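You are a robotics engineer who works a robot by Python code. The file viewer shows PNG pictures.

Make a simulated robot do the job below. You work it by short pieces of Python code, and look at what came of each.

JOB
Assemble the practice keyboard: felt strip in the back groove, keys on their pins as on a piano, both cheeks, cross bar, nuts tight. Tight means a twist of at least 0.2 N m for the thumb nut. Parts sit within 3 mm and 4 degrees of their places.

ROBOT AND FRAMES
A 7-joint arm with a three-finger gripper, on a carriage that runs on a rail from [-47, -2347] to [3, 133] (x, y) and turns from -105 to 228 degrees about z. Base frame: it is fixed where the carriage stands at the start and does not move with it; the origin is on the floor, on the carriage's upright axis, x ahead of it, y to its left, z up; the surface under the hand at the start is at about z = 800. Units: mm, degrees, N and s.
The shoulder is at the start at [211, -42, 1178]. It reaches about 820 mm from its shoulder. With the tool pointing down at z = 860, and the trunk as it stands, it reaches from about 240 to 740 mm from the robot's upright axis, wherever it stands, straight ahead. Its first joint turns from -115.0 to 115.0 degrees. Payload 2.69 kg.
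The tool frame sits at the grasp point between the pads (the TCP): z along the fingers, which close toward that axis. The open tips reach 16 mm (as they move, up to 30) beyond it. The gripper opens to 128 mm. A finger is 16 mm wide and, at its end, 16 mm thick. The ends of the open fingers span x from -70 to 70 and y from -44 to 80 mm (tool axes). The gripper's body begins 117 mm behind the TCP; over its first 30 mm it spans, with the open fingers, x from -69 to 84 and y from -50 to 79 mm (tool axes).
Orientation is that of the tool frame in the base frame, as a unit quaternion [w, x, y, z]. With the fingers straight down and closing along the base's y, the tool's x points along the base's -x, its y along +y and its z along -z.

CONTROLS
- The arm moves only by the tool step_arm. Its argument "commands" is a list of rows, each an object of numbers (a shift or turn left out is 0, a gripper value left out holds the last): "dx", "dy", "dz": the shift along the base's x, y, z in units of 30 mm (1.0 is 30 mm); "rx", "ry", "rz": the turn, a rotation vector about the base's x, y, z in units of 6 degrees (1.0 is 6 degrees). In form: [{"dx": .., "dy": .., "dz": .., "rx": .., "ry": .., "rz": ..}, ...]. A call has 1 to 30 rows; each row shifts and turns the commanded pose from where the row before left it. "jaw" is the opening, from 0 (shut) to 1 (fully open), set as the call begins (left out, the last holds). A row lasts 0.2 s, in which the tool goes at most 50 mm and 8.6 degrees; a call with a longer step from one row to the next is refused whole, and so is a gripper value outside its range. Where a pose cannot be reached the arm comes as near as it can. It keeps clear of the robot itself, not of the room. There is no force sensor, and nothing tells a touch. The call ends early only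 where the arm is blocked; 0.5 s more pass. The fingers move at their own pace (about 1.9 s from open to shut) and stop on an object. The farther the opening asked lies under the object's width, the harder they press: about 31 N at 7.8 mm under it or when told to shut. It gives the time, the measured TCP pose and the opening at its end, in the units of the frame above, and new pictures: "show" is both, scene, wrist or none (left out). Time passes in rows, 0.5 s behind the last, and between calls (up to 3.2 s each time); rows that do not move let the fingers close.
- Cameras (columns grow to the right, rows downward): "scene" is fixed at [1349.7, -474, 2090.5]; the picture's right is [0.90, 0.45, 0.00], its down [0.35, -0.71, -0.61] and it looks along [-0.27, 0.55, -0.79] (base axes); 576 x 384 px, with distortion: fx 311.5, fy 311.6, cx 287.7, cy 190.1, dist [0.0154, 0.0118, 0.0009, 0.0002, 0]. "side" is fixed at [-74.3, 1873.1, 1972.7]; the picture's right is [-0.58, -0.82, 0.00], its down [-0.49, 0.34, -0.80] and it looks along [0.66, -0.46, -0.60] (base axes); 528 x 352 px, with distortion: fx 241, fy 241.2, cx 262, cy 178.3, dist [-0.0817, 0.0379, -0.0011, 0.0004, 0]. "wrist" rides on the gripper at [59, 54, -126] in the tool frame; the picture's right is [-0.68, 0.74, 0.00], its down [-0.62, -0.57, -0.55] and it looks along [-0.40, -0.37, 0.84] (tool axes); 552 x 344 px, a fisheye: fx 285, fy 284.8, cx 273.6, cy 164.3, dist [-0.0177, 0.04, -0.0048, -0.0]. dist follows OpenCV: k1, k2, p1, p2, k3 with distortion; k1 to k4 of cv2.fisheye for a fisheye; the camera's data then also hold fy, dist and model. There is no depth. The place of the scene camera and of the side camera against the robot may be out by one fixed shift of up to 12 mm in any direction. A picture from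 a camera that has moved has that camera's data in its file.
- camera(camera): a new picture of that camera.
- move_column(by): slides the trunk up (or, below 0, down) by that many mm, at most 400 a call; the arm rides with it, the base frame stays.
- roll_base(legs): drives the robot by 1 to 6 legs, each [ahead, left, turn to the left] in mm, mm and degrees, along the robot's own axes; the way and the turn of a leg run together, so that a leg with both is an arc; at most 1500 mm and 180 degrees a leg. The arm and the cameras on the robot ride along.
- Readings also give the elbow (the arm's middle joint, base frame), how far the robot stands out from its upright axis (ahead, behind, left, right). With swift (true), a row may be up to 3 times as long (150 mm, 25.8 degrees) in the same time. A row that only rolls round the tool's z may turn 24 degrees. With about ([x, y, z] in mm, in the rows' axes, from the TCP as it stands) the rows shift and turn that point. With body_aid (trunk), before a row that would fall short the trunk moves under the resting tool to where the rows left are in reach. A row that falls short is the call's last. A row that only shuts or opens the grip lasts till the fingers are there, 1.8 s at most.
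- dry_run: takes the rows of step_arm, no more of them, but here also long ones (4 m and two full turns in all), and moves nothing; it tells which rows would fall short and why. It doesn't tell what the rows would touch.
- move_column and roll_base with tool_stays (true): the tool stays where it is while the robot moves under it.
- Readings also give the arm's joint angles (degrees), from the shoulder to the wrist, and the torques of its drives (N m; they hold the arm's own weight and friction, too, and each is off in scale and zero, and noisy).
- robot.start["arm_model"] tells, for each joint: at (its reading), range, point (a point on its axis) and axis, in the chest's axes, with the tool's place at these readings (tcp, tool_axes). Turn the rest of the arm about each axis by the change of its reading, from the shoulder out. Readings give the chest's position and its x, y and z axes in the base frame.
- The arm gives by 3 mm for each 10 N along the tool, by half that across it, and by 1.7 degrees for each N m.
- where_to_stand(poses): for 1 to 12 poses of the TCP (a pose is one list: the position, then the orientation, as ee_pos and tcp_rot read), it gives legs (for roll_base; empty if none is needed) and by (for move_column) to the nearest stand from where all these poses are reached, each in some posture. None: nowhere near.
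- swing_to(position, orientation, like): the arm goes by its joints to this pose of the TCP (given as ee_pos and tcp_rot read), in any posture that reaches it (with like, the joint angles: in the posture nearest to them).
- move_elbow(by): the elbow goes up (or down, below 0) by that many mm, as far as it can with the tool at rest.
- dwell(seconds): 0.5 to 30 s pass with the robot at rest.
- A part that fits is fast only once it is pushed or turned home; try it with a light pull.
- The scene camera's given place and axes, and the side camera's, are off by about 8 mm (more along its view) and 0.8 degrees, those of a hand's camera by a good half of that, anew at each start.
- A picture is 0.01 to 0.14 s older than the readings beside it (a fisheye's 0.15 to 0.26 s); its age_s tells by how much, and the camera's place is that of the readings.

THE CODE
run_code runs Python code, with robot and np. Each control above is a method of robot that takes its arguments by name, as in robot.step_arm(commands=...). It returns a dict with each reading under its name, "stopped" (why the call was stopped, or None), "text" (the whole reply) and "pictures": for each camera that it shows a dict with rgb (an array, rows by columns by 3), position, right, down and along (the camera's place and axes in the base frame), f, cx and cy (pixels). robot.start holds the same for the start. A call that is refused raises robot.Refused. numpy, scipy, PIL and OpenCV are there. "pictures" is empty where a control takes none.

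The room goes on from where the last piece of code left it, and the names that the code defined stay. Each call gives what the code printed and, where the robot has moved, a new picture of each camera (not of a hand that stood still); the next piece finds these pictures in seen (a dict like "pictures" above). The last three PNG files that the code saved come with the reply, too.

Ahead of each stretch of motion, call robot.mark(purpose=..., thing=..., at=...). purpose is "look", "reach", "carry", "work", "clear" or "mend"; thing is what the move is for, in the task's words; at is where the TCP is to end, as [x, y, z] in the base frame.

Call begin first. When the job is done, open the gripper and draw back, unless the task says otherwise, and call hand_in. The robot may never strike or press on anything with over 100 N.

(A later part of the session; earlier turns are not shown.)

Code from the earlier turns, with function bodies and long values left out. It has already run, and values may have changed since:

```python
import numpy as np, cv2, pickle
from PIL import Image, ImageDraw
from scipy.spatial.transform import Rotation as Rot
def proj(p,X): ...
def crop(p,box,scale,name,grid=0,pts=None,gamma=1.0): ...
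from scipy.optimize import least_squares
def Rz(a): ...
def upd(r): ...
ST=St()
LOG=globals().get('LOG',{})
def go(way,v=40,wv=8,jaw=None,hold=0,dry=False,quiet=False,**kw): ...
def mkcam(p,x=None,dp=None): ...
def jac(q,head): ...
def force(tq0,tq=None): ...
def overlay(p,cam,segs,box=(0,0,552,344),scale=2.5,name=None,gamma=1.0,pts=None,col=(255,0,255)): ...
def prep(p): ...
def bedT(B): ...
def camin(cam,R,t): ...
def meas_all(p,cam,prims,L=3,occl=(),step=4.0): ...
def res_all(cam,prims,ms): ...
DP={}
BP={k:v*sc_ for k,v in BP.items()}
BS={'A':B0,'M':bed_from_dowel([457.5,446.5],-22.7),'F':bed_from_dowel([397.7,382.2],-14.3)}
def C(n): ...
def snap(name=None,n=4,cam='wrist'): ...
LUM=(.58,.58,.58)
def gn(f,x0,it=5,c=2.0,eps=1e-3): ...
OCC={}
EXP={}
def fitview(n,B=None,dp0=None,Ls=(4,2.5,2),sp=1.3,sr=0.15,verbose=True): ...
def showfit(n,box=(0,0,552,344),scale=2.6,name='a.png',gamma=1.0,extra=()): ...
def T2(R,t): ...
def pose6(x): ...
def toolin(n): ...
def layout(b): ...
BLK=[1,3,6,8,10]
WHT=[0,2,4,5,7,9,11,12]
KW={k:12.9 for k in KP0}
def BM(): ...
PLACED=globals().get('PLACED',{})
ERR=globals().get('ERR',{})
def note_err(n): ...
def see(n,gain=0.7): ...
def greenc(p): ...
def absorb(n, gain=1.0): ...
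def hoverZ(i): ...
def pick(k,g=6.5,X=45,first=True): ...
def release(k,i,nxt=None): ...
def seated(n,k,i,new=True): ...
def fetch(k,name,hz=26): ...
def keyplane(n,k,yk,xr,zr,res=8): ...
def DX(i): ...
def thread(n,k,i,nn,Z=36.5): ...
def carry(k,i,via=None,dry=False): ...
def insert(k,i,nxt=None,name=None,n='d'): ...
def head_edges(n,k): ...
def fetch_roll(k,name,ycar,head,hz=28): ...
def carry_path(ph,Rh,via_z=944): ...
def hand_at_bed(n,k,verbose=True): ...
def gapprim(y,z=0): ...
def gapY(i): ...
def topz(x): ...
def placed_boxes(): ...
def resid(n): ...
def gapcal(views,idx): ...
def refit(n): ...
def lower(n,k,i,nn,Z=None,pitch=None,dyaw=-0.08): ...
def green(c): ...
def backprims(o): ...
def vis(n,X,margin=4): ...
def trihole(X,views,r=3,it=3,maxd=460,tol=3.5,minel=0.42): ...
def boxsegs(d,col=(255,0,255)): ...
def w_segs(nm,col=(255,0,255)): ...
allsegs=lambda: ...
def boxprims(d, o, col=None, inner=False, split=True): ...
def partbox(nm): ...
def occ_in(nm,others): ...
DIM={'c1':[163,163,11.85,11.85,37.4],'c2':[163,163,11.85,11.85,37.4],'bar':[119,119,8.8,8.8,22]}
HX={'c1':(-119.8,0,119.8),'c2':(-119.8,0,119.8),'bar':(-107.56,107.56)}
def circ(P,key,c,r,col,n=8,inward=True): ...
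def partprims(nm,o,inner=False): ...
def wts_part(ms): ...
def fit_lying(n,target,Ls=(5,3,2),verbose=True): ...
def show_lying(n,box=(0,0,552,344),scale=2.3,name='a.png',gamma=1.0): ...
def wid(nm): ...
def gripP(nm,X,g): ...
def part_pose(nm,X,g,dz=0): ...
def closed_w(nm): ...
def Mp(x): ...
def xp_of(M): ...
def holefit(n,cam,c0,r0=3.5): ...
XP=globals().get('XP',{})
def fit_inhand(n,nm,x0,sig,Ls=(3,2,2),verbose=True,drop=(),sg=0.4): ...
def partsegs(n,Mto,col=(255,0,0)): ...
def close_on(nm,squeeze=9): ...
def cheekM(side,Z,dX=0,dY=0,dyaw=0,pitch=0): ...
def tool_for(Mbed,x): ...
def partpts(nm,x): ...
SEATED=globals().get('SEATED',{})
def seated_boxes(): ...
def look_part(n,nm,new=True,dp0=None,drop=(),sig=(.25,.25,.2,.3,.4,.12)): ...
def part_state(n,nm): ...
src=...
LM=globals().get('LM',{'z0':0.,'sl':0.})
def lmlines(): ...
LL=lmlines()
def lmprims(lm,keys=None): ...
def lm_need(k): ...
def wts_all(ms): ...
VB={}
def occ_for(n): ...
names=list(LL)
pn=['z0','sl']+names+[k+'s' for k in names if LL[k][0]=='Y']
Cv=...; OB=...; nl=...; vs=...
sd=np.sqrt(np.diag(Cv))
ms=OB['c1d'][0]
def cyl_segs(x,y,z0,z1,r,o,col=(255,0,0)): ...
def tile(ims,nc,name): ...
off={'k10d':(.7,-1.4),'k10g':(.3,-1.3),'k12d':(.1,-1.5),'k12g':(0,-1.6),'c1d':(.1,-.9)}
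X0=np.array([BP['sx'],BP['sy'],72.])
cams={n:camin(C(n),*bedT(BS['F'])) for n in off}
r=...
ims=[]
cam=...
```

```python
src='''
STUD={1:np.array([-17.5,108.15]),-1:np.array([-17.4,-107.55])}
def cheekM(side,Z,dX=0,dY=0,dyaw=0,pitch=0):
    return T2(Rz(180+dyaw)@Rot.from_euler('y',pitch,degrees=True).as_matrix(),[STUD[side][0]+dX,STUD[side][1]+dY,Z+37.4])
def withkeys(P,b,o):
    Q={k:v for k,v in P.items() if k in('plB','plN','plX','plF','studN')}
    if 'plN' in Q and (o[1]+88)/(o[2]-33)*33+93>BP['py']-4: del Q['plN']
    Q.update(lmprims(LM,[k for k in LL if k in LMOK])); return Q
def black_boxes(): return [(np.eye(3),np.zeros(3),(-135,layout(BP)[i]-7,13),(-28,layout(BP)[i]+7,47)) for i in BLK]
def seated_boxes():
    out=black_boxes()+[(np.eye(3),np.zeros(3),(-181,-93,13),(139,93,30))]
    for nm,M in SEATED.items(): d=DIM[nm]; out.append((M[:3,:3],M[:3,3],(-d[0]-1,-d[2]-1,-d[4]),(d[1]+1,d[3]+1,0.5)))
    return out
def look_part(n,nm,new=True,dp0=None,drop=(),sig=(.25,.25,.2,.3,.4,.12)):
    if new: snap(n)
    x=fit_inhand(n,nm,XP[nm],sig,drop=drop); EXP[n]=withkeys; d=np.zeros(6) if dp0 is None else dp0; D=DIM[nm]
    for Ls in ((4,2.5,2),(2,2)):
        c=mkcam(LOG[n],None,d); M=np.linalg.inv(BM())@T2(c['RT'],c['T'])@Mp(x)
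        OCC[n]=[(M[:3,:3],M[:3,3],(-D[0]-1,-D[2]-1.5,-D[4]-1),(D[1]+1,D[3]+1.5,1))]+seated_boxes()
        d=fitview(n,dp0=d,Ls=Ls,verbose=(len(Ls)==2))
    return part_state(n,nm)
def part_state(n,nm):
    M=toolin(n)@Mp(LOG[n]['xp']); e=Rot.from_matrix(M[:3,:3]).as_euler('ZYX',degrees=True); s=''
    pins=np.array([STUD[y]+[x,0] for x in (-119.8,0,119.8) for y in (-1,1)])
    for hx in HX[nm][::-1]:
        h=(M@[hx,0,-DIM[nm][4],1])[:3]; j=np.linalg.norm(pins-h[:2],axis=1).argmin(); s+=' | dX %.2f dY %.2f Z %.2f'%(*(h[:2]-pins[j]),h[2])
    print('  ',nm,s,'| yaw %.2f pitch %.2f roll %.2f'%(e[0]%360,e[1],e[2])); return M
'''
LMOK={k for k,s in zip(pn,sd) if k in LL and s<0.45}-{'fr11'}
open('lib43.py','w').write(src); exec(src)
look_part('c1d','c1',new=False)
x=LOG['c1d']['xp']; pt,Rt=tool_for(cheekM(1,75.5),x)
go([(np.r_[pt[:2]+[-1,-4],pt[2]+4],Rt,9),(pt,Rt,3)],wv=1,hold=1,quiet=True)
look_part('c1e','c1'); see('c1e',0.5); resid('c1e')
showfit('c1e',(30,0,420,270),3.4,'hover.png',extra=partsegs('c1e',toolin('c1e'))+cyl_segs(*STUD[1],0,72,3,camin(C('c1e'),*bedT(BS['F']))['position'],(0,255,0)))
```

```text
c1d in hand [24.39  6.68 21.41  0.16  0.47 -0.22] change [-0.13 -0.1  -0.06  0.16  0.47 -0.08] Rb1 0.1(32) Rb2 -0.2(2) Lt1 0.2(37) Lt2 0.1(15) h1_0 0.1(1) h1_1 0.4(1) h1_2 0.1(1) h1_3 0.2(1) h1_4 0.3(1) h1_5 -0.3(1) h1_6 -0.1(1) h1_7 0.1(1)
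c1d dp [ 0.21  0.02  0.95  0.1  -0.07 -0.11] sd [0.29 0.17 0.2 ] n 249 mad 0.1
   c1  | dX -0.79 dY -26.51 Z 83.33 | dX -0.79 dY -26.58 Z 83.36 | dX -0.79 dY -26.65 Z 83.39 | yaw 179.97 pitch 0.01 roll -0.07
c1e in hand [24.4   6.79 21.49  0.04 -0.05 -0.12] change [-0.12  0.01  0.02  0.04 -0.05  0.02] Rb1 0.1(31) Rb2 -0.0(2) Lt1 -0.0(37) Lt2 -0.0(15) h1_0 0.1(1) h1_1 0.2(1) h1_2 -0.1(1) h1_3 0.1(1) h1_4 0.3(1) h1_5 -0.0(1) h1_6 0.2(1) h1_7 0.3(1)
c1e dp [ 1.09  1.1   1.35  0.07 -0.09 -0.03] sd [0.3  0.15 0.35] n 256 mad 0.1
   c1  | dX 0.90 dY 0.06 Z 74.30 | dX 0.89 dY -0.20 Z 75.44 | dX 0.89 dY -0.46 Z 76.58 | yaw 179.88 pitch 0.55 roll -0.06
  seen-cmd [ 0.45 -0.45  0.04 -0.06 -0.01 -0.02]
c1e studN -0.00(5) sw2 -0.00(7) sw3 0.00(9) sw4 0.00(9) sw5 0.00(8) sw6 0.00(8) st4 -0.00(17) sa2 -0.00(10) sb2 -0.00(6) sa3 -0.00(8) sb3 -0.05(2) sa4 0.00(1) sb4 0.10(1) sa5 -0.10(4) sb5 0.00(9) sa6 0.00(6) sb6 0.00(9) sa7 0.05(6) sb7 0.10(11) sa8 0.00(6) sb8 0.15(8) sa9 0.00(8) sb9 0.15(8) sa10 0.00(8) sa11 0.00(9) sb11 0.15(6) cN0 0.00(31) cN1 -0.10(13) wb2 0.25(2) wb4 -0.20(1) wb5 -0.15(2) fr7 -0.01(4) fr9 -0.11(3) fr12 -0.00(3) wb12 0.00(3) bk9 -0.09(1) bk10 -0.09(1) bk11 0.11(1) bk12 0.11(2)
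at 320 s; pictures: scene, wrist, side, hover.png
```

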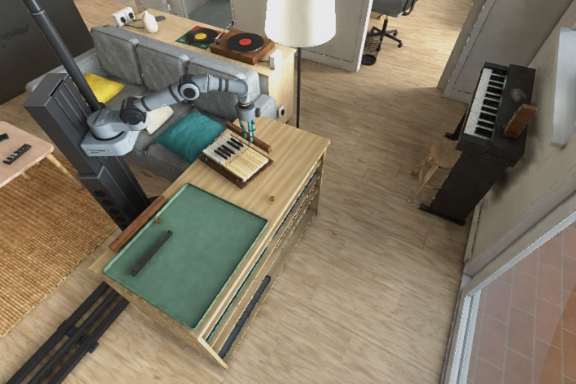

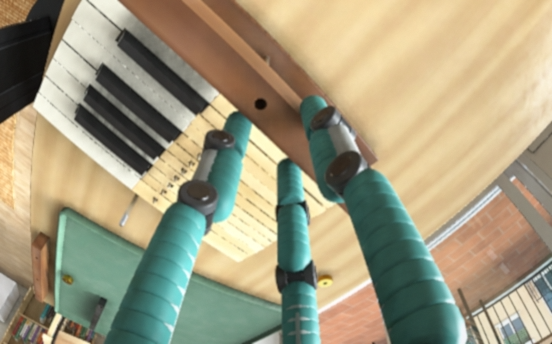

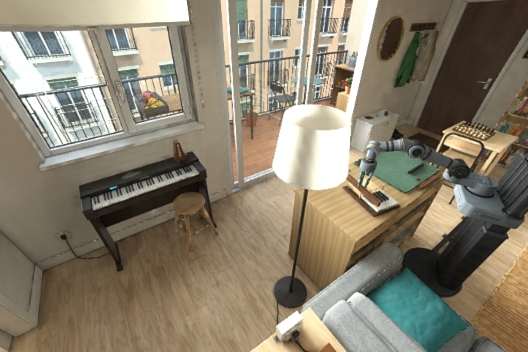

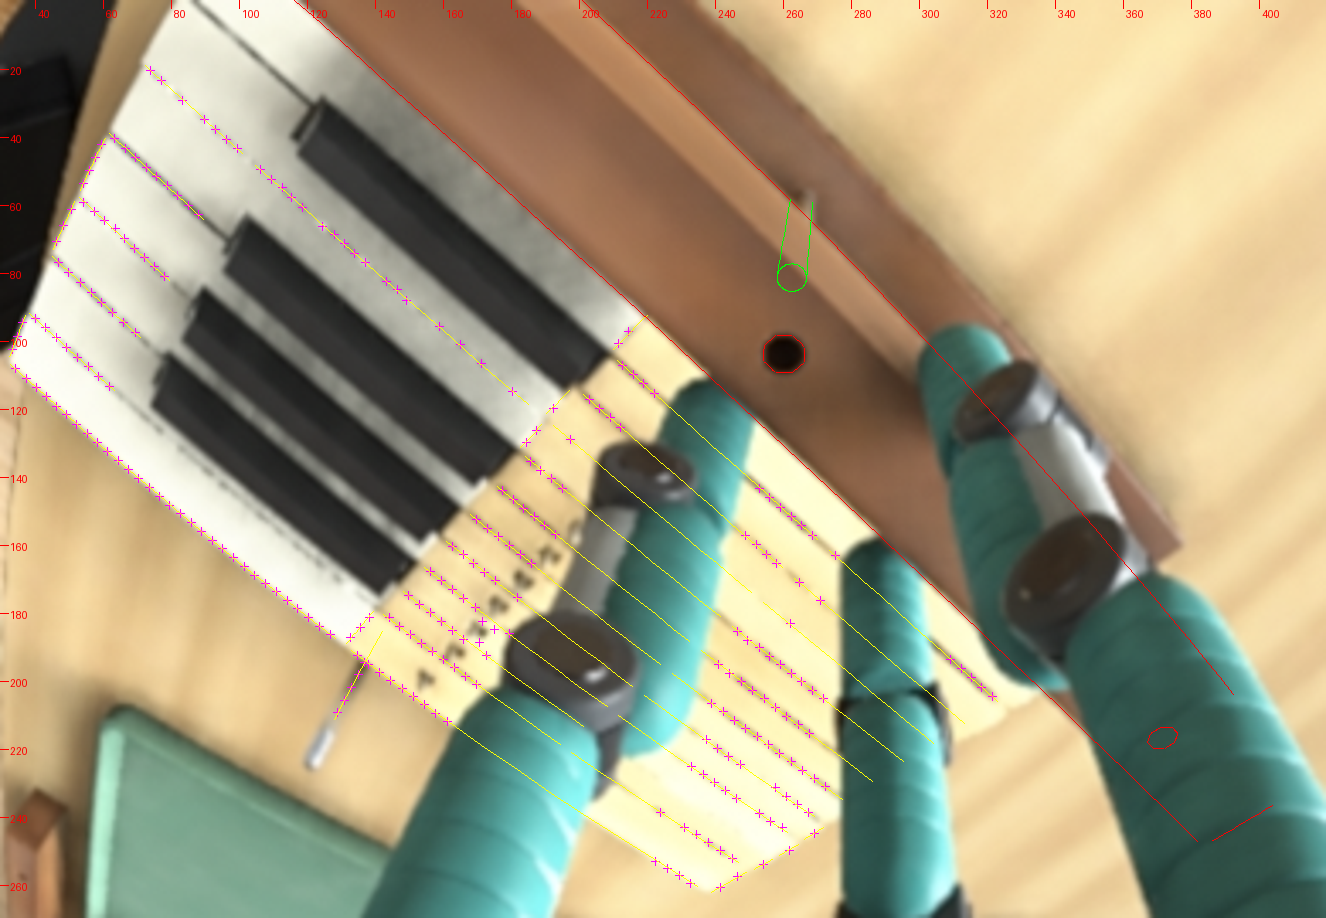

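```python
x=LOG['c1e']['xp']; p1,R1=tool_for(cheekM(1,74.0),x); p2,_=tool_for(cheekM(1,64),x)
go([(p1,R1,1.6),(p2,R1,2.6)],wv=0.6,hold=1,quiet=True); print('force',force(LOG['c1e']['tq']))
look_part('c1f','c1'); see('c1f',0.4)
```

```text
force [0.66 1.51 0.06]
c1f in hand [24.4   6.76 21.46  0.01  0.05 -0.13] change [-0.12 -0.02 -0.01  0.01  0.05  0.  ] Rb1 0.1(31) Rb2 -0.1(2) Lt1 -0.0(37) Lt2 0.0(15) h1_0 0.1(1) h1_1 0.3(1) h1_2 0.0(1) h1_3 0.1(1) h1_4 0.3(1) h1_5 -0.0(1) h1_6 0.1(1) h1_7 0.2(1)
c1f dp [ 0.89  1.32 -0.2   0.04 -0.15 -0.06] sd [0.29 0.13 0.34] n 268 mad 0.1
   c1  | dX -0.95 dY 1.76 Z 64.13 | dX -0.96 dY 1.65 Z 63.72 | dX -0.96 dY 1.53 Z 63.32 | yaw 179.95 pitch -0.19 roll -0.00
  seen-cmd [-0.42  1.79 -0.35 -0.01  0.1  -0.07]
at 322 s; pictures: scene, wrist, side
```

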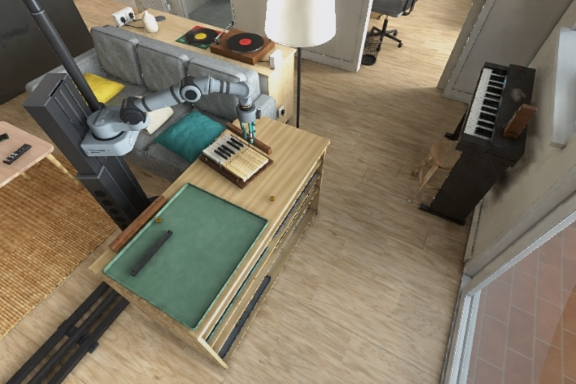

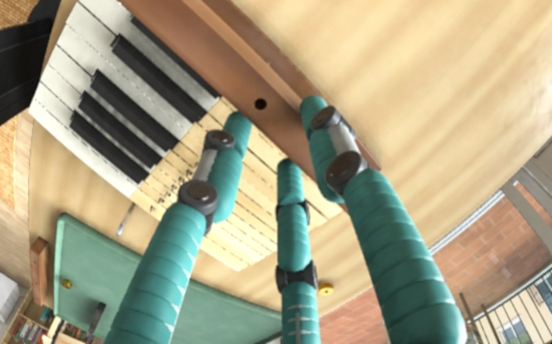

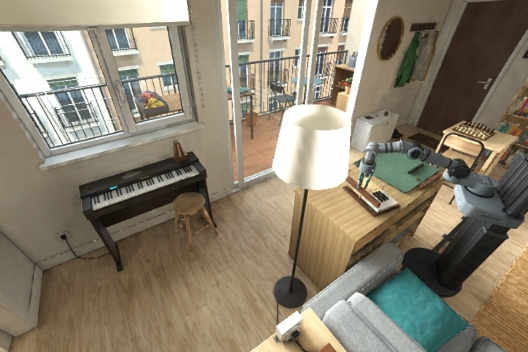

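```python
x=LOG['c1f']['xp']; p1,R1=tool_for(cheekM(1,59),x); p2,_=tool_for(cheekM(1,21),x)
go([(p1,R1,3),(p2,R1,7)],wv=0.6,hold=1,quiet=True); print('force',force(LOG['c1e']['tq']))
look_part('c1g','c1'); see('c1g',0.4)
showfit('c1g',(30,0,420,270),3.4,'hover.png',extra=partsegs('c1g',toolin('c1g'))+cyl_segs(*STUD[1],60,72,3,camin(C('c1g'),*bedT(BS['F']))['position'],(0,255,0)))
```

```text
force [  2.67   3.67 -15.08]
c1g in hand [24.54  5.66 21.16  0.04  1.75 -0.5 ] change [ 0.02 -1.12 -0.3   0.04  1.74 -0.36] Rb1 -0.0(32) Rb2 -0.3(2) Lt0 -0.2(1) Lt1 0.1(34) Lt2 0.2(17) h1_7 -0.2(1)
c1g dp [ 0.95  0.24 -0.71 -0.02 -0.08  0.13] sd [0.25 0.11 0.28] n 299 mad 0.1
   c1  | dX -0.71 dY -0.64 Z 31.10 | dX -0.76 dY 0.50 Z 28.15 | dX -0.80 dY 1.65 Z 25.19 | yaw 180.55 pitch -1.41 roll -0.25
  seen-cmd [ 0.53  1.33  6.93  0.22 -0.34  0.18]
at 324 s; pictures: scene, wrist, side, hover.png
```

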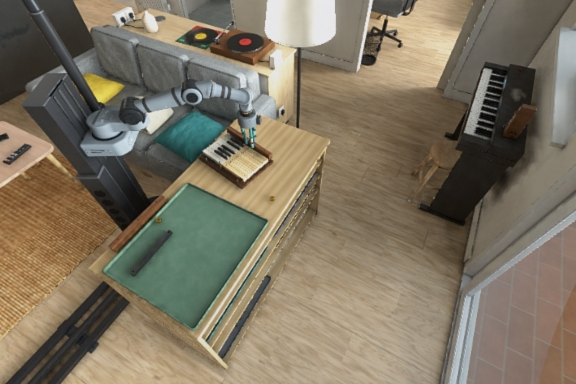

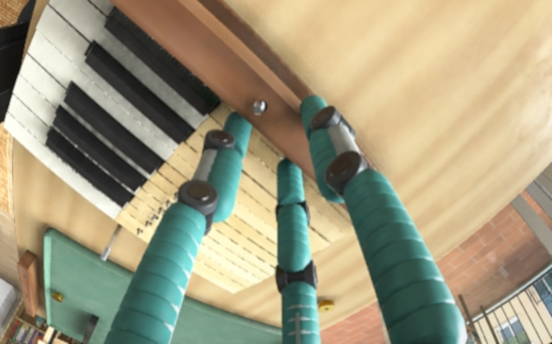

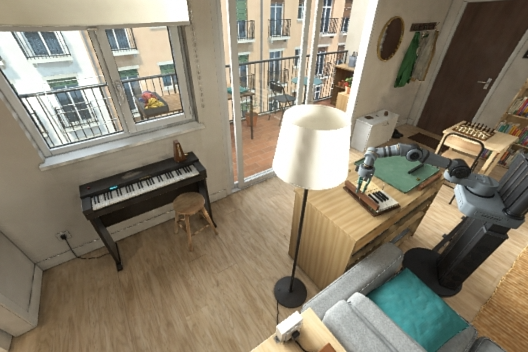

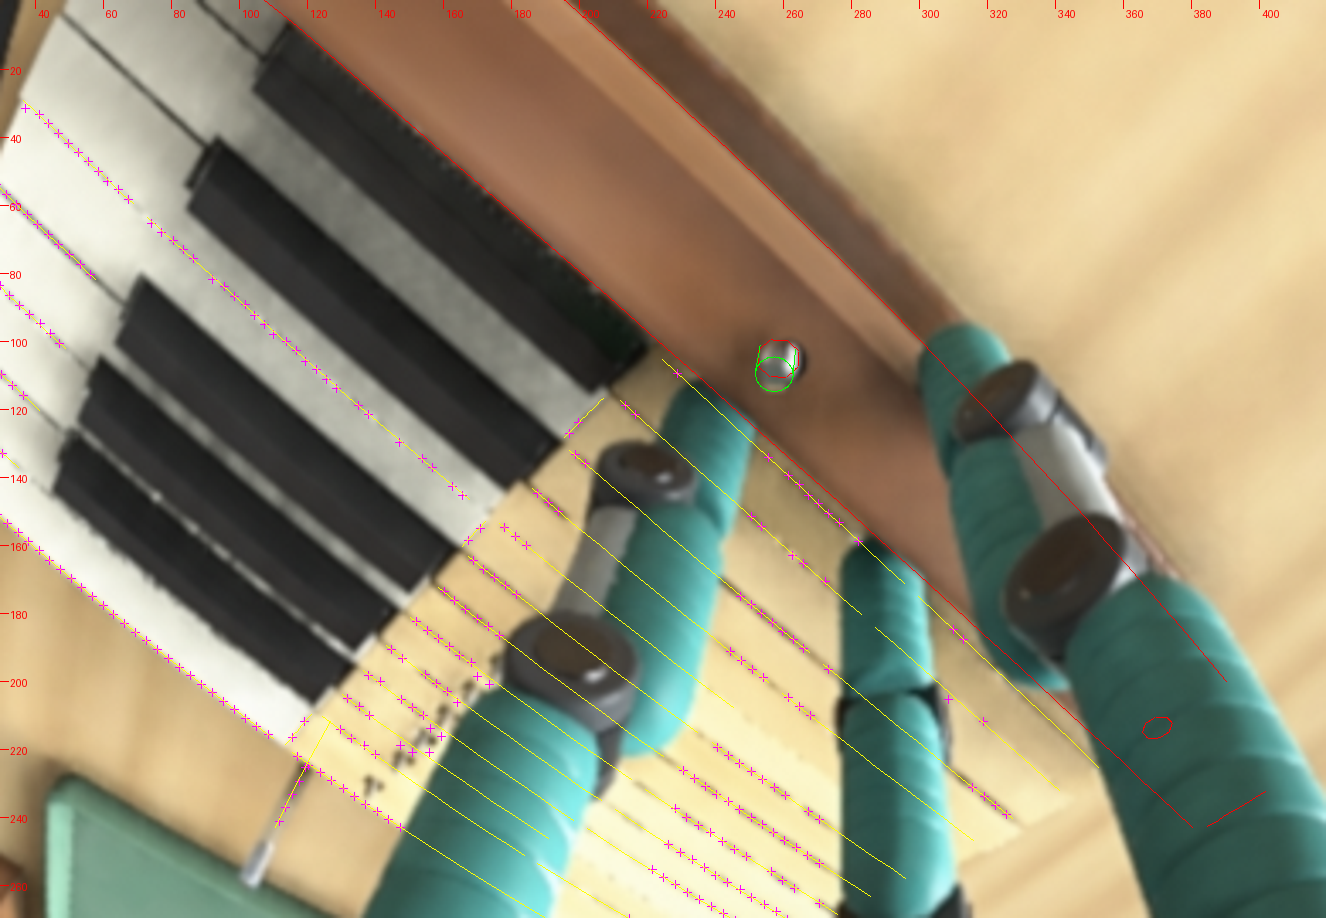

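```python
ims=[crop(LOG[n],(235,80,285,130),10,None,grid=10,gamma=.8) for n in ('c1f','c1g')]; tile(ims,2,'a.png')
x=fit_inhand('c1g','c1',XP['c1'],(1,.25,4,1,1.5,.3),drop=('h1',)); part_state('c1g','c1')
print(ST.tq,LOG['c1f']['tq'],ST.w)
crop(LOG['c1g'],(260,120,400,280),7,'b.png',grid=10)
```

```text
c1g in hand [24.5   6.7  18.59  0.88  2.28 -0.32] change [-0.01 -0.08 -2.87  0.88  2.28 -0.18] Rb1 0.1(33) Rb2 -0.1(2) Lt1 -0.1(35) Lt2 -0.0(17)
   c1  | dX -1.01 dY 0.21 Z 34.81 | dX -1.08 dY 0.99 Z 30.73 | dX -1.15 dY 1.76 Z 26.65 | yaw 180.37 pitch -1.95 roll 0.58
[ -1.56   1.46 -13.8   -5.08   0.48  -1.21  -0.01] [ -1.89   1.45 -20.27  -7.73   0.23  -0.49  -0.11] 37.3
at 324 s; pictures: a.png, b.png
```

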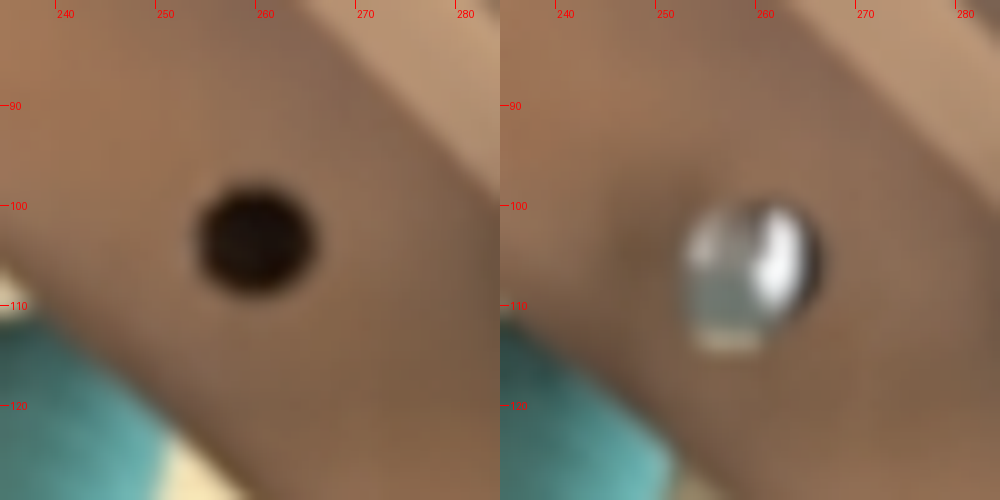

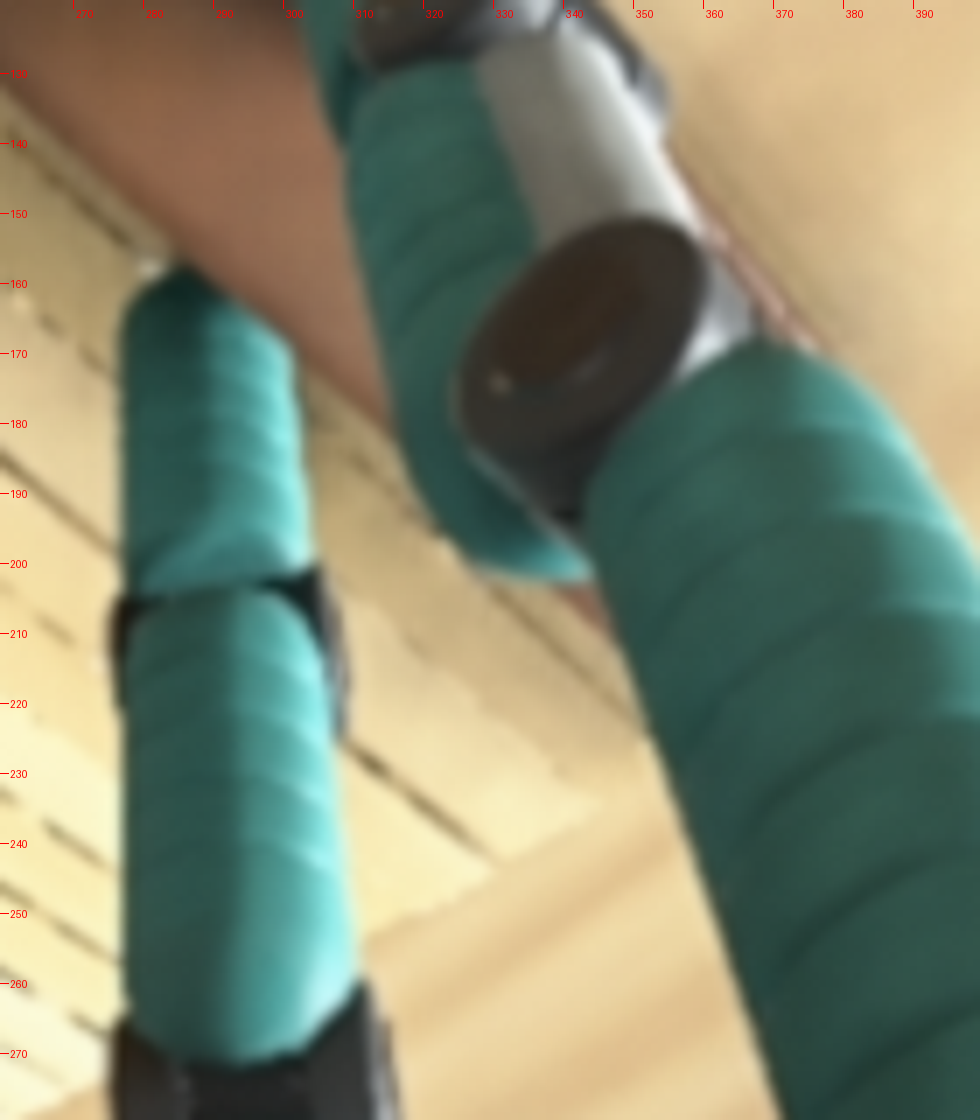

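```python
def wrench(tq0,tq=None):
    tq=ST.tq if tq is None else tq; J=jac(ST.q,ST.r['robot x, y, heading'][2]); wt=1/np.array([.3,.3,.5,.25,.08,.06,.05])
    A=J.T*wt[:,None]; Wr=np.linalg.lstsq(A,(tq-tq0)*wt,rcond=None)[0]; sd=np.sqrt(np.diag(np.linalg.inv(A.T@A)))
    Rb=Rz(BS['F'][3]); return np.r_[Rb.T@Wr[:3],Rb.T@Wr[3:]],sd
for ref in ('c1d','c1e','c1f'):
    Wr,sd=wrench(LOG[ref]['tq']); print(ref,Wr,sd,'-> X offset of load %.0f, Y %.0f'%(-Wr[4]/Wr[2]*1000,Wr[3]/Wr[2]*1000))
print(toolin('c1g')[:3,3])
s=snap('sc1',3,'scene'); s2=snap('sd1',3,'side')
tile([crop(s,(195,120,285,190),7,None),crop(s2,(335,165,425,235),7,None)],2,'a.png')
```

```text
c1d [ -2.74  -2.61 -13.63   2.42  -1.42  -0.09] [4.25 3.2  0.91 1.01 1.33 0.05] -> X offset of load -104, Y -177
c1e [ -0.14   0.63 -15.16   1.28  -0.6   -0.11] [4.25 3.2  0.91 1.01 1.33 0.05] -> X offset of load -40, Y -84
c1f [ -3.83  -4.69 -14.81   2.43  -1.69  -0.1 ] [4.25 3.2  0.91 1.01 1.33 0.05] -> X offset of load -114, Y -164
[  7.09 102.74  86.81]
at 324 s; pictures: a.png
```

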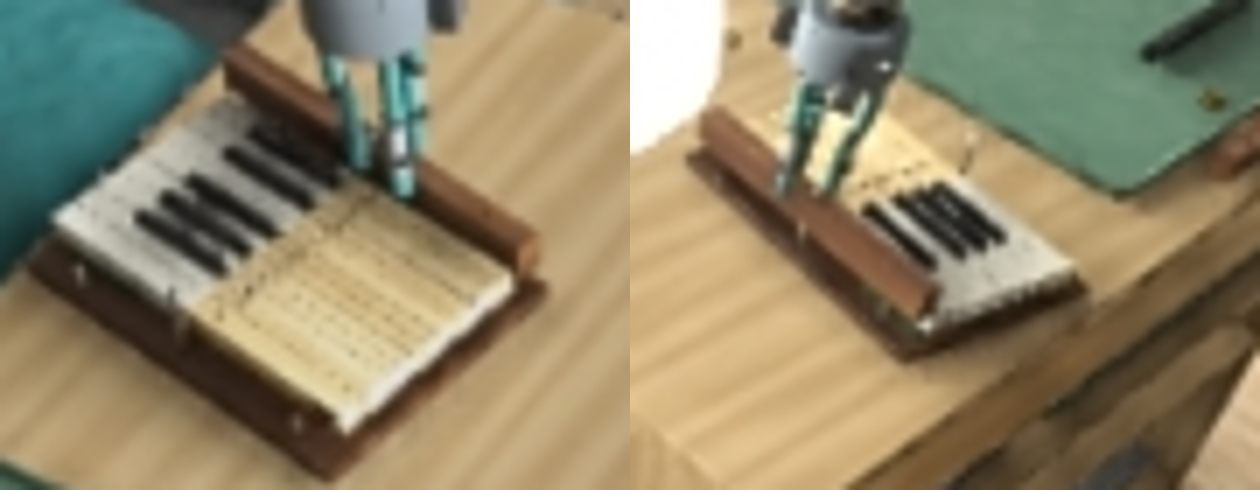

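```python
e=ERR['c1g'][0]*0.4; ST.cp=ST.cp-e[:3]; ST.cR=Rot.from_rotvec(-np.radians(e[3:])).as_matrix()@ST.cR
xm=np.array([24.5,6.75,19.0,0.4,1.7,-0.25]); p1,R1=tool_for(cheekM(1,31.5,dX=-0.3,dY=0.4),xm); print(p1-ST.cp,np.degrees(Rot.from_matrix(R1@ST.cR.T).as_rotvec()))
robot.mark(purpose='mend',thing='cheek',at=p1.tolist())
go([(p1,R1)],v=2.5,wv=0.5,hold=1,quiet=True); print('force',force(LOG['c1e']['tq']))
XP['c1']=xm; look_part('c1h','c1',drop=('h1',),sig=(.3,.2,2,.6,1.5,.3)); note_err('c1h')
showfit('c1h',(100,0,400,220),4,'hover.png',extra=partsegs('c1h',toolin('c1h'))+cyl_segs(*STUD[1],68,72,3,camin(C('c1h'),*bedT(BS['F']))['position'],(0,255,0)))
```

```text
[-0.7   0.39  8.69] [ 0.03 -1.69 -0.12]
force [ 1.1  -1.04  0.07]
c1h in hand [24.5   6.7  18.71  0.86  2.31 -0.27] change [-0.   -0.05 -0.29  0.46  0.61 -0.02] Rb1 0.1(33) Rb2 -0.1(2) Lt1 0.0(33) Lt2 -0.1(17)
c1h dp [-0.28  1.1   0.03  0.05 -0.19 -0.06] sd [0.25 0.11 0.28] n 297 mad 0.1
   c1  | dX -0.68 dY 0.91 Z 32.43 | dX -0.70 dY 0.88 Z 30.45 | dX -0.72 dY 0.84 Z 28.48 | yaw 179.98 pitch -0.94 roll 0.53
  seen-cmd [ 0.51  0.79 -1.47 -0.    0.34 -0.05]
at 326 s; pictures: scene, wrist, side, hover.png
```

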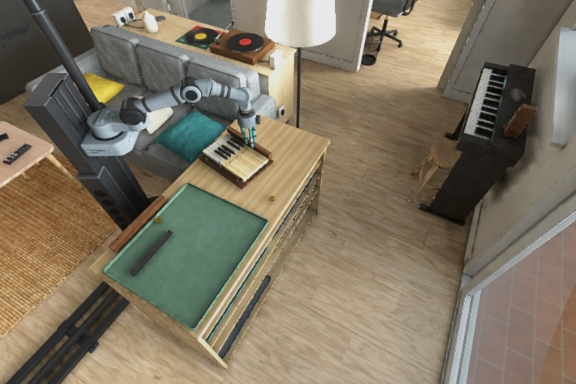

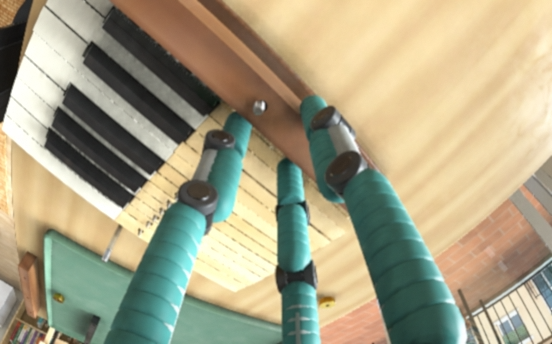

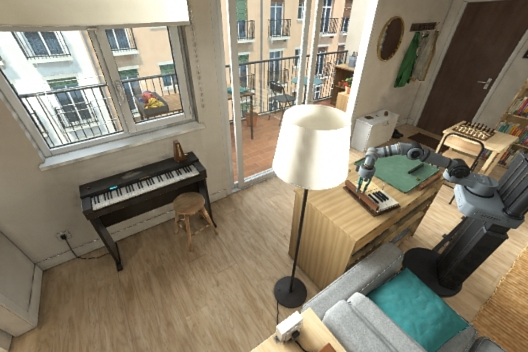

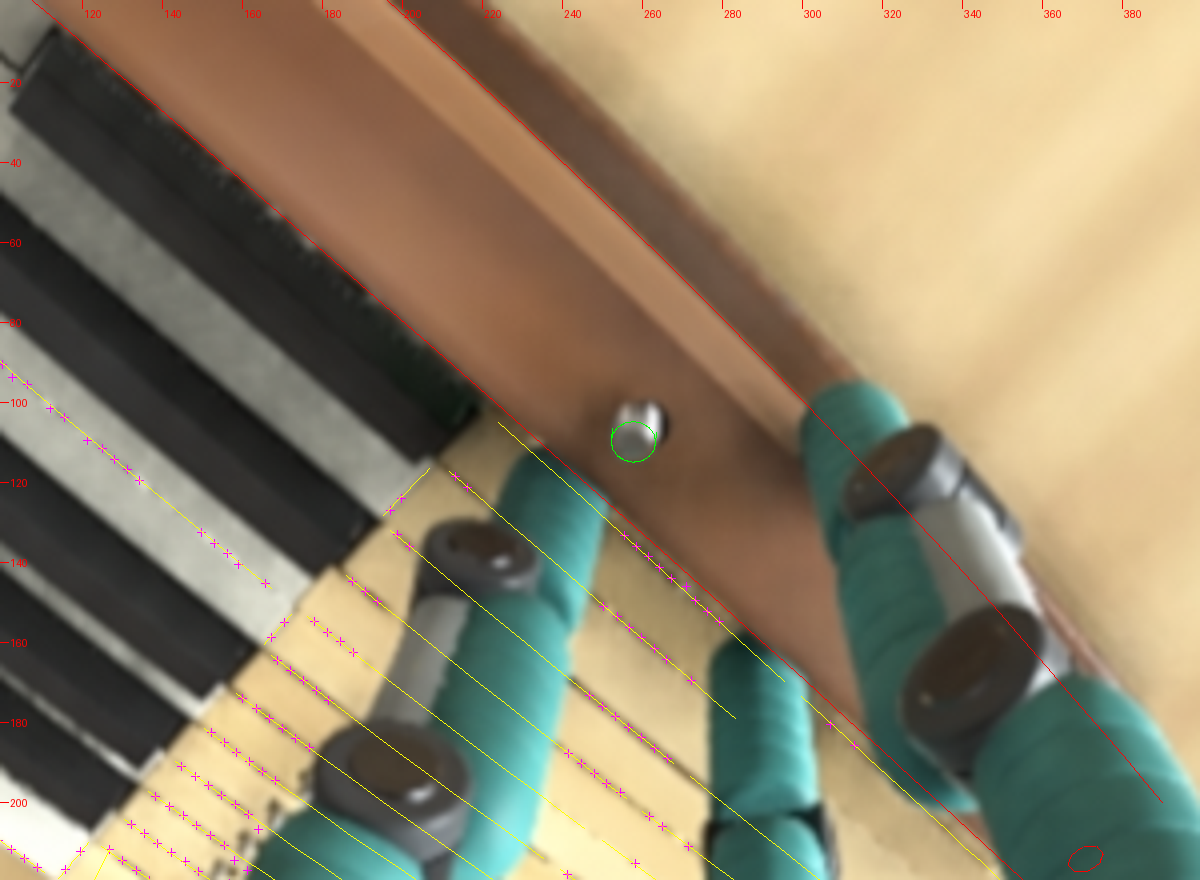

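```python
kal_e=ERR['c1h'][0]*0.6; ST.cp=ST.cp+kal_e[:3]; ST.cR=Rot.from_rotvec(np.radians(kal_e[3:])).as_matrix()@ST.cR
x=LOG['c1h']['xp'].copy(); x[3]=0.6; XP['c1']=x
p1,R1=tool_for(cheekM(1,30.8),x); p2,_=tool_for(cheekM(1,25.5),x)
robot.mark(purpose='carry',thing='cheek',at=(p2-[0,0,18]).tolist())
go([(p1,R1),(p2,R1)],v=1.8,wv=0.5,hold=1,quiet=True); print('force',force(LOG['c1e']['tq']),ST.tq)
look_part('c1i','c1',drop=('h1',),sig=(.3,.2,1.5,.4,1,.3)); note_err('c1i')
showfit('c1i',(100,0,400,220),4,'hover.png',extra=partsegs('c1i',toolin('c1i'))+cyl_segs(*STUD[1],68,72,3,camin(C('c1i'),*bedT(BS['F']))['position'],(0,255,0)))
```

```text
force [ 3.3  -0.85 -1.81] [  0.69   2.64 -20.11  -7.1   -0.76  -1.02  -0.06]
c1i in hand [24.5   6.65 18.92  0.83  2.24 -0.26] change [-0.   -0.04  0.2   0.23 -0.07  0.02] Rb1 0.1(32) Rb2 -0.0(2) Lt1 0.0(36) Lt2 0.0(17)
c1i dp [ 0.32  0.61 -0.32  0.05 -0.14 -0.04] sd [0.24 0.11 0.27] n 289 mad 0.1
   c1  | dX -0.14 dY 0.86 Z 27.21 | dX -0.14 dY 0.79 Z 27.00 | dX -0.14 dY 0.71 Z 26.79 | yaw 179.96 pitch -0.10 roll 0.33
  seen-cmd [ 0.21  1.05  1.64 -0.06  0.19 -0.02]
at 327 s; pictures: scene, wrist, side, hover.png
```

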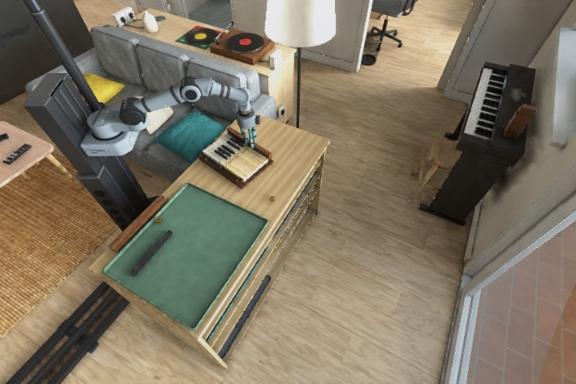

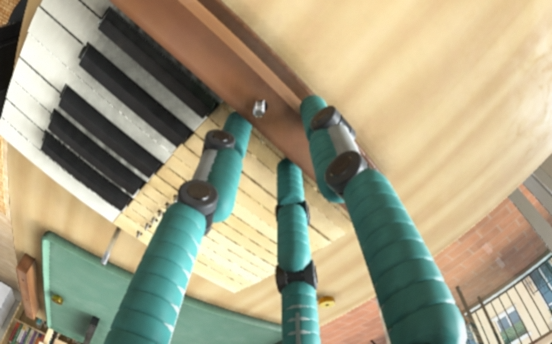

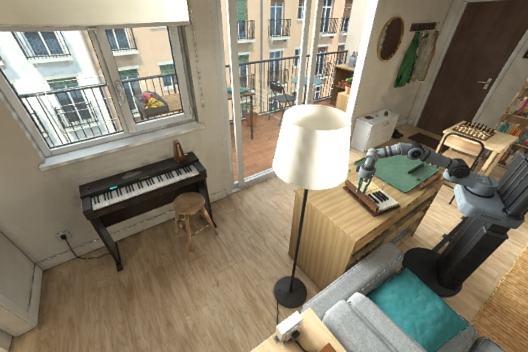

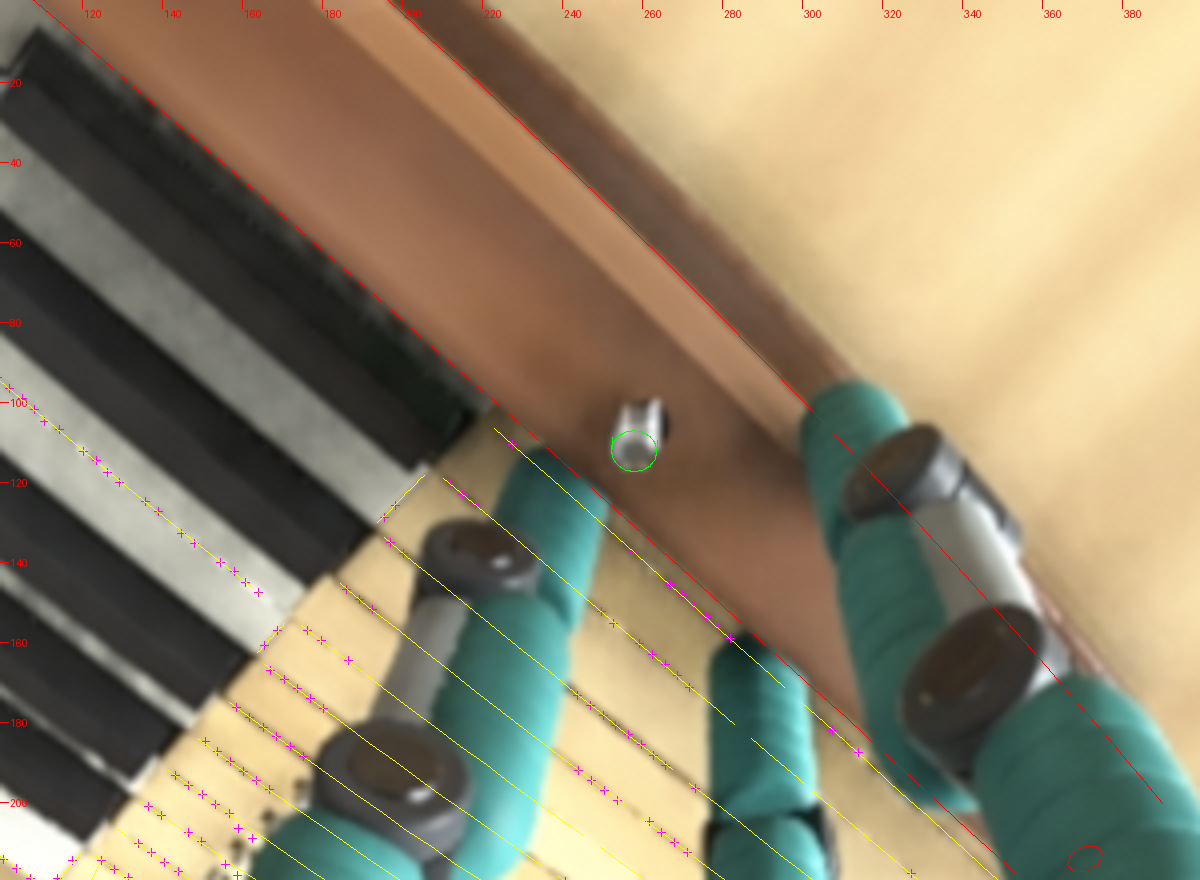

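```python
for n in LOG:
    if 'tq' in LOG[n] and LOG[n]['model']=='fisheye' and (n[:2] in('c1','k9','k8') or n[:3] in ('k10','k12')): print(n,LOG[n]['tq'],LOG[n]['q'].round())
print(jac(ST.q,28.7)[:3].round(2))
```

```text
k8a [ -1.75   1.79 -18.5   -6.11  -0.05  -0.25  -0.18] [ 20.  30.  57.  59. -21.  76. 138.]
k8b [ -1.63   1.87 -18.48  -5.92  -0.1   -0.26  -0.09] [ 19.  32.  59.  60. -20.  72. 140.]
k8c [ -1.06   1.44 -18.31  -6.42  -0.08  -0.16  -0.14] [ 19.  32.  60.  60. -20.  72. 140.]
k8d [ -0.82   1.56 -18.83  -6.49  -0.05  -0.17  -0.13] [  1.  -3.  56.  53. -24.  83.  19.]
k8e [ -1.17   1.58 -18.35  -6.98  -0.06  -0.16  -0.16] [  1.  -3.  56.  55. -23.  81.  20.]
k8f [ -1.13   1.57 -18.24  -6.33  -0.16  -0.34  -0.09] [  0.  -4.  54.  63. -22.  71.  26.]
k8g [ -1.13   1.55 -18.06  -6.43  -0.14  -0.22  -0.14] [  0.  -4.  54.  63. -22.  71.  26.]
k9a [ -1.52   2.   -18.08  -6.01  -0.11  -0.26  -0.08] [ 18.  29.  54.  64. -20.  72. 143.]
k9b [ -1.62   2.01 -17.71  -5.91  -0.01  -0.26  -0.08] [ 17.  30.  57.  65. -19.  68. 144.]
k9c [ -1.18   1.46 -18.08  -6.28  -0.09  -0.15  -0.13] [ 17.  30.  57.  65. -19.  68. 144.]
k9d [ -1.04   1.21 -19.32  -6.54   0.02  -0.19  -0.08] [  2.  -5.  61.  43. -27.  92.  18.]
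k9e [ -0.86   1.11 -19.31  -6.55  -0.01  -0.23  -0.1 ] [  2.  -6.  60.  48. -25.  85.  20.]
k9f [ -1.04   0.94 -17.68  -5.5    0.2    0.24  -0.06] [  2.  -7.  58.  57. -23.  75.  26.]
k9g [ -1.01   1.41 -17.33  -5.58  -0.05  -0.22  -0.09] [  2.  -7.  58.  56. -24.  76.  26.]
k10a [ -1.05   1.1  -17.19  -6.45  -0.2   -0.07  -0.13] [ 14.  24.  52.  71. -19.  68. 154.]
k10b [ -1.62   1.98 -17.55  -5.89  -0.02  -0.28  -0.09] [ 13.  25.  54.  72. -17.  64. 154.]
k10c [ -1.16   1.54 -17.65  -6.1   -0.09  -0.16  -0.11] [ 13.  25.  54.  72. -17.  64. 154.]
k10d [ -0.65   1.43 -19.82  -6.5   -0.05  -0.16  -0.12] [  1.  -6.  69.  41. -24.  82.  22.]
k10e [ -1.5    1.27 -20.17  -6.59   0.05  -0.32  -0.05] [  2.  -6.  70.  43. -22.  79.  23.]
k10f [ -1.16   1.36 -19.65  -6.3   -0.09  -0.34  -0.09] [  2.  -8.  68.  52. -21.  69.  29.]
k10g [ -1.04   1.59 -19.05  -6.37  -0.11  -0.23  -0.14] [  2.  -8.  68.  52. -21.  69.  30.]
k12a [ -1.61   1.94 -18.04  -5.68  -0.03  -0.24  -0.14] [ 11.  17.  64.  64. -16.  61. 162.]
k12a2 [ -0.28   1.47 -16.62  -5.98  -0.27  -0.61  -0.13] [ 10.  18.  66.  64. -16.  58. 163.]
k12s [ -1.34   1.48 -18.71  -5.56  -0.02  -0.22  -0.13] [  8.  16.  68.  62. -16.  59. 166.]
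k12b [ -0.69   1.02 -18.64  -6.07  -0.12  -0.09  -0.15] [  9.  16.  70.  58. -16.  61. 172.]
k12c [ -1.33   1.47 -18.75  -5.93  -0.07  -0.22  -0.13] [  9.  16.  70.  58. -16.  61. 172.]
k12d [ -0.67   1.42 -20.09  -6.47   0.03  -0.19  -0.13] [  1.  -6.  73.  33. -26.  88.  21.]
k12e [ -1.2    1.63 -19.74  -6.73  -0.01  -0.2   -0.11] [  1.  -7.  74.  36. -24.  84.  23.]
k12f [ -0.14   2.23 -19.31  -5.81  -0.58  -0.18  -0.16] [  3. -10.  71.  44. -23.  75.  29.]
k12g [ -1.43   1.84 -19.1   -6.77  -0.2   -0.13  -0.14] [  3. -11.  71.  44. -23.  74.  29.]
c1a [ -1.48   1.56 -15.4   -5.02  -0.17  -0.27  -0.08] [ 63.   6.  45. 100. -10.  40.  39.]
c1b [ -1.17   1.67 -16.04  -4.55   0.01  -0.25  -0.1 ] [ 63.   7.  49. 100.  -9.  36.  40.]
c1c [ -1.36   1.3  -15.8   -4.86   0.07  -0.14  -0.15] [ 63.   7.  49. 100.  -9.  36.  41.]
c1d [ -1.42   1.59 -19.11  -6.82  -0.08  -0.17  -0.1 ] [  4. -13.  57.  56. -23.  79.  28.]
c1e [ -1.41   1.73 -20.11  -7.02  -0.02  -0.25  -0.12] [  0. -10.  64.  43. -26.  87.  26.]
c1f [ -1.89   1.45 -20.27  -7.73   0.23  -0.49  -0.11] [ -0.  -9.  66.  40. -25.  87.  25.]
c1g [ -1.56   1.46 -13.8   -5.08   0.48  -1.21  -0.01] [  0. -10.  70.  43. -23.  80.  28.]
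c1h [  0.13   2.33 -20.35  -7.    -0.37  -0.46  -0.14] [  1. -11.  67.  48. -22.  76.  31.]
c1i [  0.69   2.64 -20.11  -7.1   -0.76  -1.02  -0.06] [  1. -12.  66.  50. -22.  73.  33.]
[[ 0.39  0.32 -0.23 -0.29 -0.18 -0.25 -0.  ]
 [-0.54 -0.4  -0.19 -0.24  0.21 -0.09 -0.  ]
 [ 0.    0.   -0.51 -0.23 -0.01 -0.01 -0.  ]]
at 327 s; pictures: none, as the robot has not moved
```

```python
TQF=np.array([-1.25,1.55,-19.8,-6.8,-0.04,-0.23,-0.12])
def lat(tq0=None):
    tq0=TQF if tq0 is None else tq0; F=force(tq0); print('force',F,'bed',Rz(BS['F'][3]).T@F,'dq7 %.2f'%(ST.tq[6]-tq0[6])); return F
F=lat(); p0=ST.cp+np.r_[-F[:2]/1.5*0.85,0]; R0=ST.cR
go([(p0-[0,0,1],R0,1.5),(p0-[0,0,7.5],R0,2.2)],hold=1,quiet=True); F=lat()
look_part('c1j','c1',drop=('h1',),sig=(.3,.2,1.5,.4,1,.3)); note_err('c1j')
```

```text
force [ 3.33 -0.74 -1.18] bed [ 3.41 -0.   -1.18] dq7 0.06
force [-0.18 -0.18 -0.08] bed [-0.13 -0.22 -0.08] dq7 0.00
c1j in hand [24.5   6.66 18.85  0.81  2.12 -0.23] change [-0.   -0.04  0.14  0.21 -0.19  0.04] Rb1 0.1(33) Rb2 -0.0(2) Lt1 0.0(36) Lt2 0.0(17)
c1j dp [ 1.58  0.69  0.64 -0.01 -0.3  -0.11] sd [0.23 0.12 0.28] n 294 mad 0.09
   c1  | dX -0.86 dY 0.47 Z 17.95 | dX -0.87 dY 0.14 Z 18.69 | dX -0.87 dY -0.19 Z 19.42 | yaw 179.84 pitch 0.35 roll 0.36
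  seen-cmd [ 0.84  0.25  0.91 -0.18 -0.12 -0.12]
at 329 s; pictures: scene, wrist, side
```

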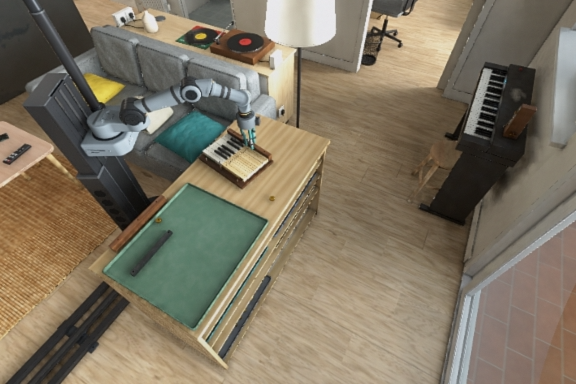

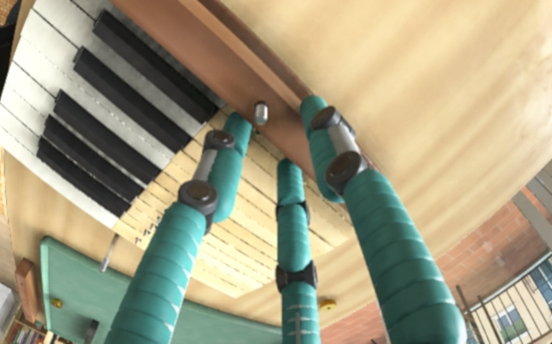

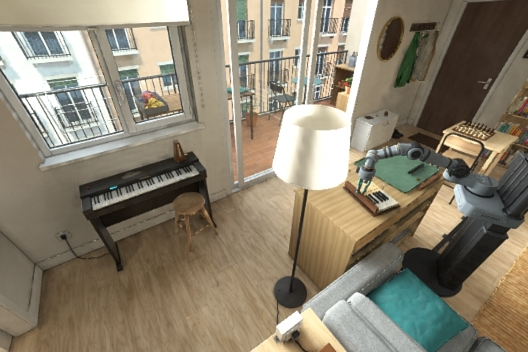

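```python
def nudge(dXYZ,dyaw=0,dpitch=0,droll=0,about=None):
    # relative change of the commanded pose, in bed axes, turning about a bed point
    Rb,tb=bedT(BS['F']); dR=Rb@Rot.from_euler('ZYX',[dyaw,dpitch,droll],degrees=True).as_matrix()@Rb.T
    c=ST.cp if about is None else Rb@np.array(about,float)+tb
    return c+dR@(ST.cp-c)+Rb@np.array(dXYZ,float),dR@ST.cR
p1,R1=nudge([0.25,0,-1],0.12,0.2,0,[*STUD[1],40]); p2=p1-[0,0,8.3]
go([(p1,R1,1.5),(p2,R1,2.2)],wv=.4,hold=1,quiet=True); F=lat()
look_part('c1k','c1',drop=('h1',),sig=(.3,.2,1.5,.4,1,.3)); note_err('c1k')
```

```text
force [-0.91 -2.05 -0.36] bed [-0.45 -2.2  -0.36] dq7 0.19
c1k in hand [24.5   6.65 18.89  0.83  1.97 -0.24] change [-0.   -0.05  0.18  0.23 -0.34  0.03] Rb1 0.1(33) Rb2 0.0(2) Lt1 0.0(36) Lt2 0.0(17)
c1k dp [ 1.    1.56  0.04 -0.   -0.17 -0.04] sd [0.22 0.17 0.39] n 269 mad 0.1
   c1  | dX -0.90 dY -0.07 Z 7.74 | dX -0.91 dY 0.41 Z 8.96 | dX -0.92 dY 0.89 Z 10.18 | yaw 180.23 pitch 0.59 roll 0.16
  seen-cmd [ 0.32  0.54  0.61 -0.03 -0.45  0.15]
at 330 s; pictures: scene, wrist, side
```

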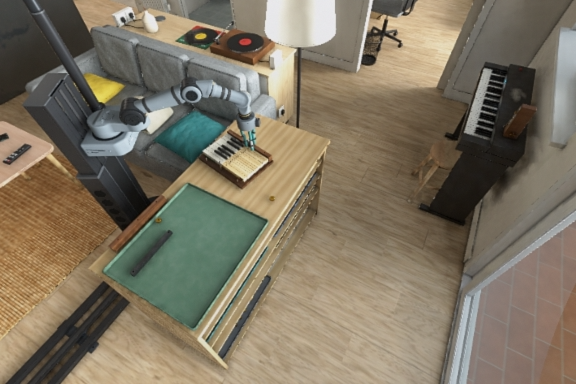

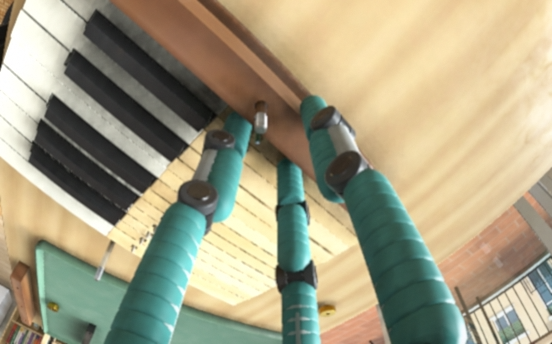

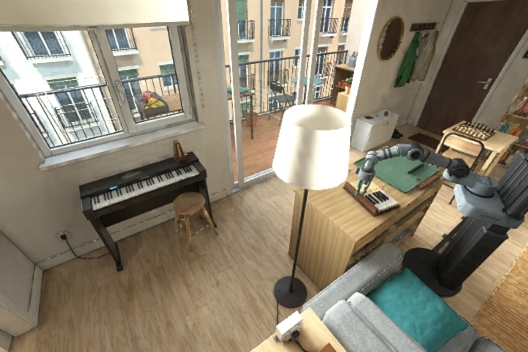

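```python
src='''
def seat_part(n,nm,M0,new=True,drop=('h1',)):
    if new: snap(n)
    SEATED[nm]=M0; EXP[n]=withkeys; OCC[n]=seated_boxes(); fitview(n,verbose=False)
    p=prep(LOG[n]); cb=camin(C(n),*bedT(BS['F'])); x=np.zeros(6); oc=[b for b in seated_boxes() if not np.allclose(b[1],M0[:3,3])]
    for L in (8,4,2):
        M=M0@T2(*pose6(x)); cam=camin(cb,M[:3,:3],M[:3,3]); pr={a:v for a,v in partprims(nm,cam['position']).items() if a[:2] not in drop}
        ms=meas_all(p,cam,pr,L,[(M[:3,:3].T@b[0],M[:3,:3].T@(b[1]-M[:3,3]),b[2],b[3]) for b in oc]); w=wts_part(ms)
        def f(x): M=M0@T2(*pose6(x)); return res_all(camin(cb,M[:3,:3],M[:3,3]),pr,ms)*w/.5,x/np.array([.4,.4,6,.3,1.5,.15])
        x,Cv=gn(f,x,4,c=L/2+.5)
    print('  seat',nm,x,'sd',np.sqrt(np.diag(Cv))[[2,4]],' '.join('%s %.1f(%d)'%(a,np.median(res_all(cam,pr,{a:m})),len(m)) for a,m in ms.items()))
    segs=[(M0[:3,:3]@np.array(v[0])+M0[:3,3],M0[:3,:3]@np.array(v[1])+M0[:3,3],(255,0,0)) for v in partprims(nm,cam['position'],True).values()]
    overlay(p,cb,segs,(100,0,420,230),4,'seat.png'); return x
'''
open('lib44.py','w').write(src); exec(src)
robot.mark(purpose='clear',thing='cheek',at=(ST.p+[0,0,20]).tolist())
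upd(robot.step_arm(commands=[dict(dx=0.)],jaw=45/128)); print(ST.w)
seat_part('c1m','c1',cheekM(1,0)); lat()
```

```text
44.9
  seat c1 [-0.   -0.54  3.22 -0.34  0.17 -0.04] sd [0.86 0.44] Rb1 -0.3(33) Rb2 -0.6(1) Lt0 0.0(3) Lt1 0.1(46) Lt2 0.0(15)
force [-0.32 -0.09 -2.5 ] bed [-0.3  -0.15 -2.5 ] dq7 -0.01
at 331 s; pictures: scene, wrist, side, seat.png
```

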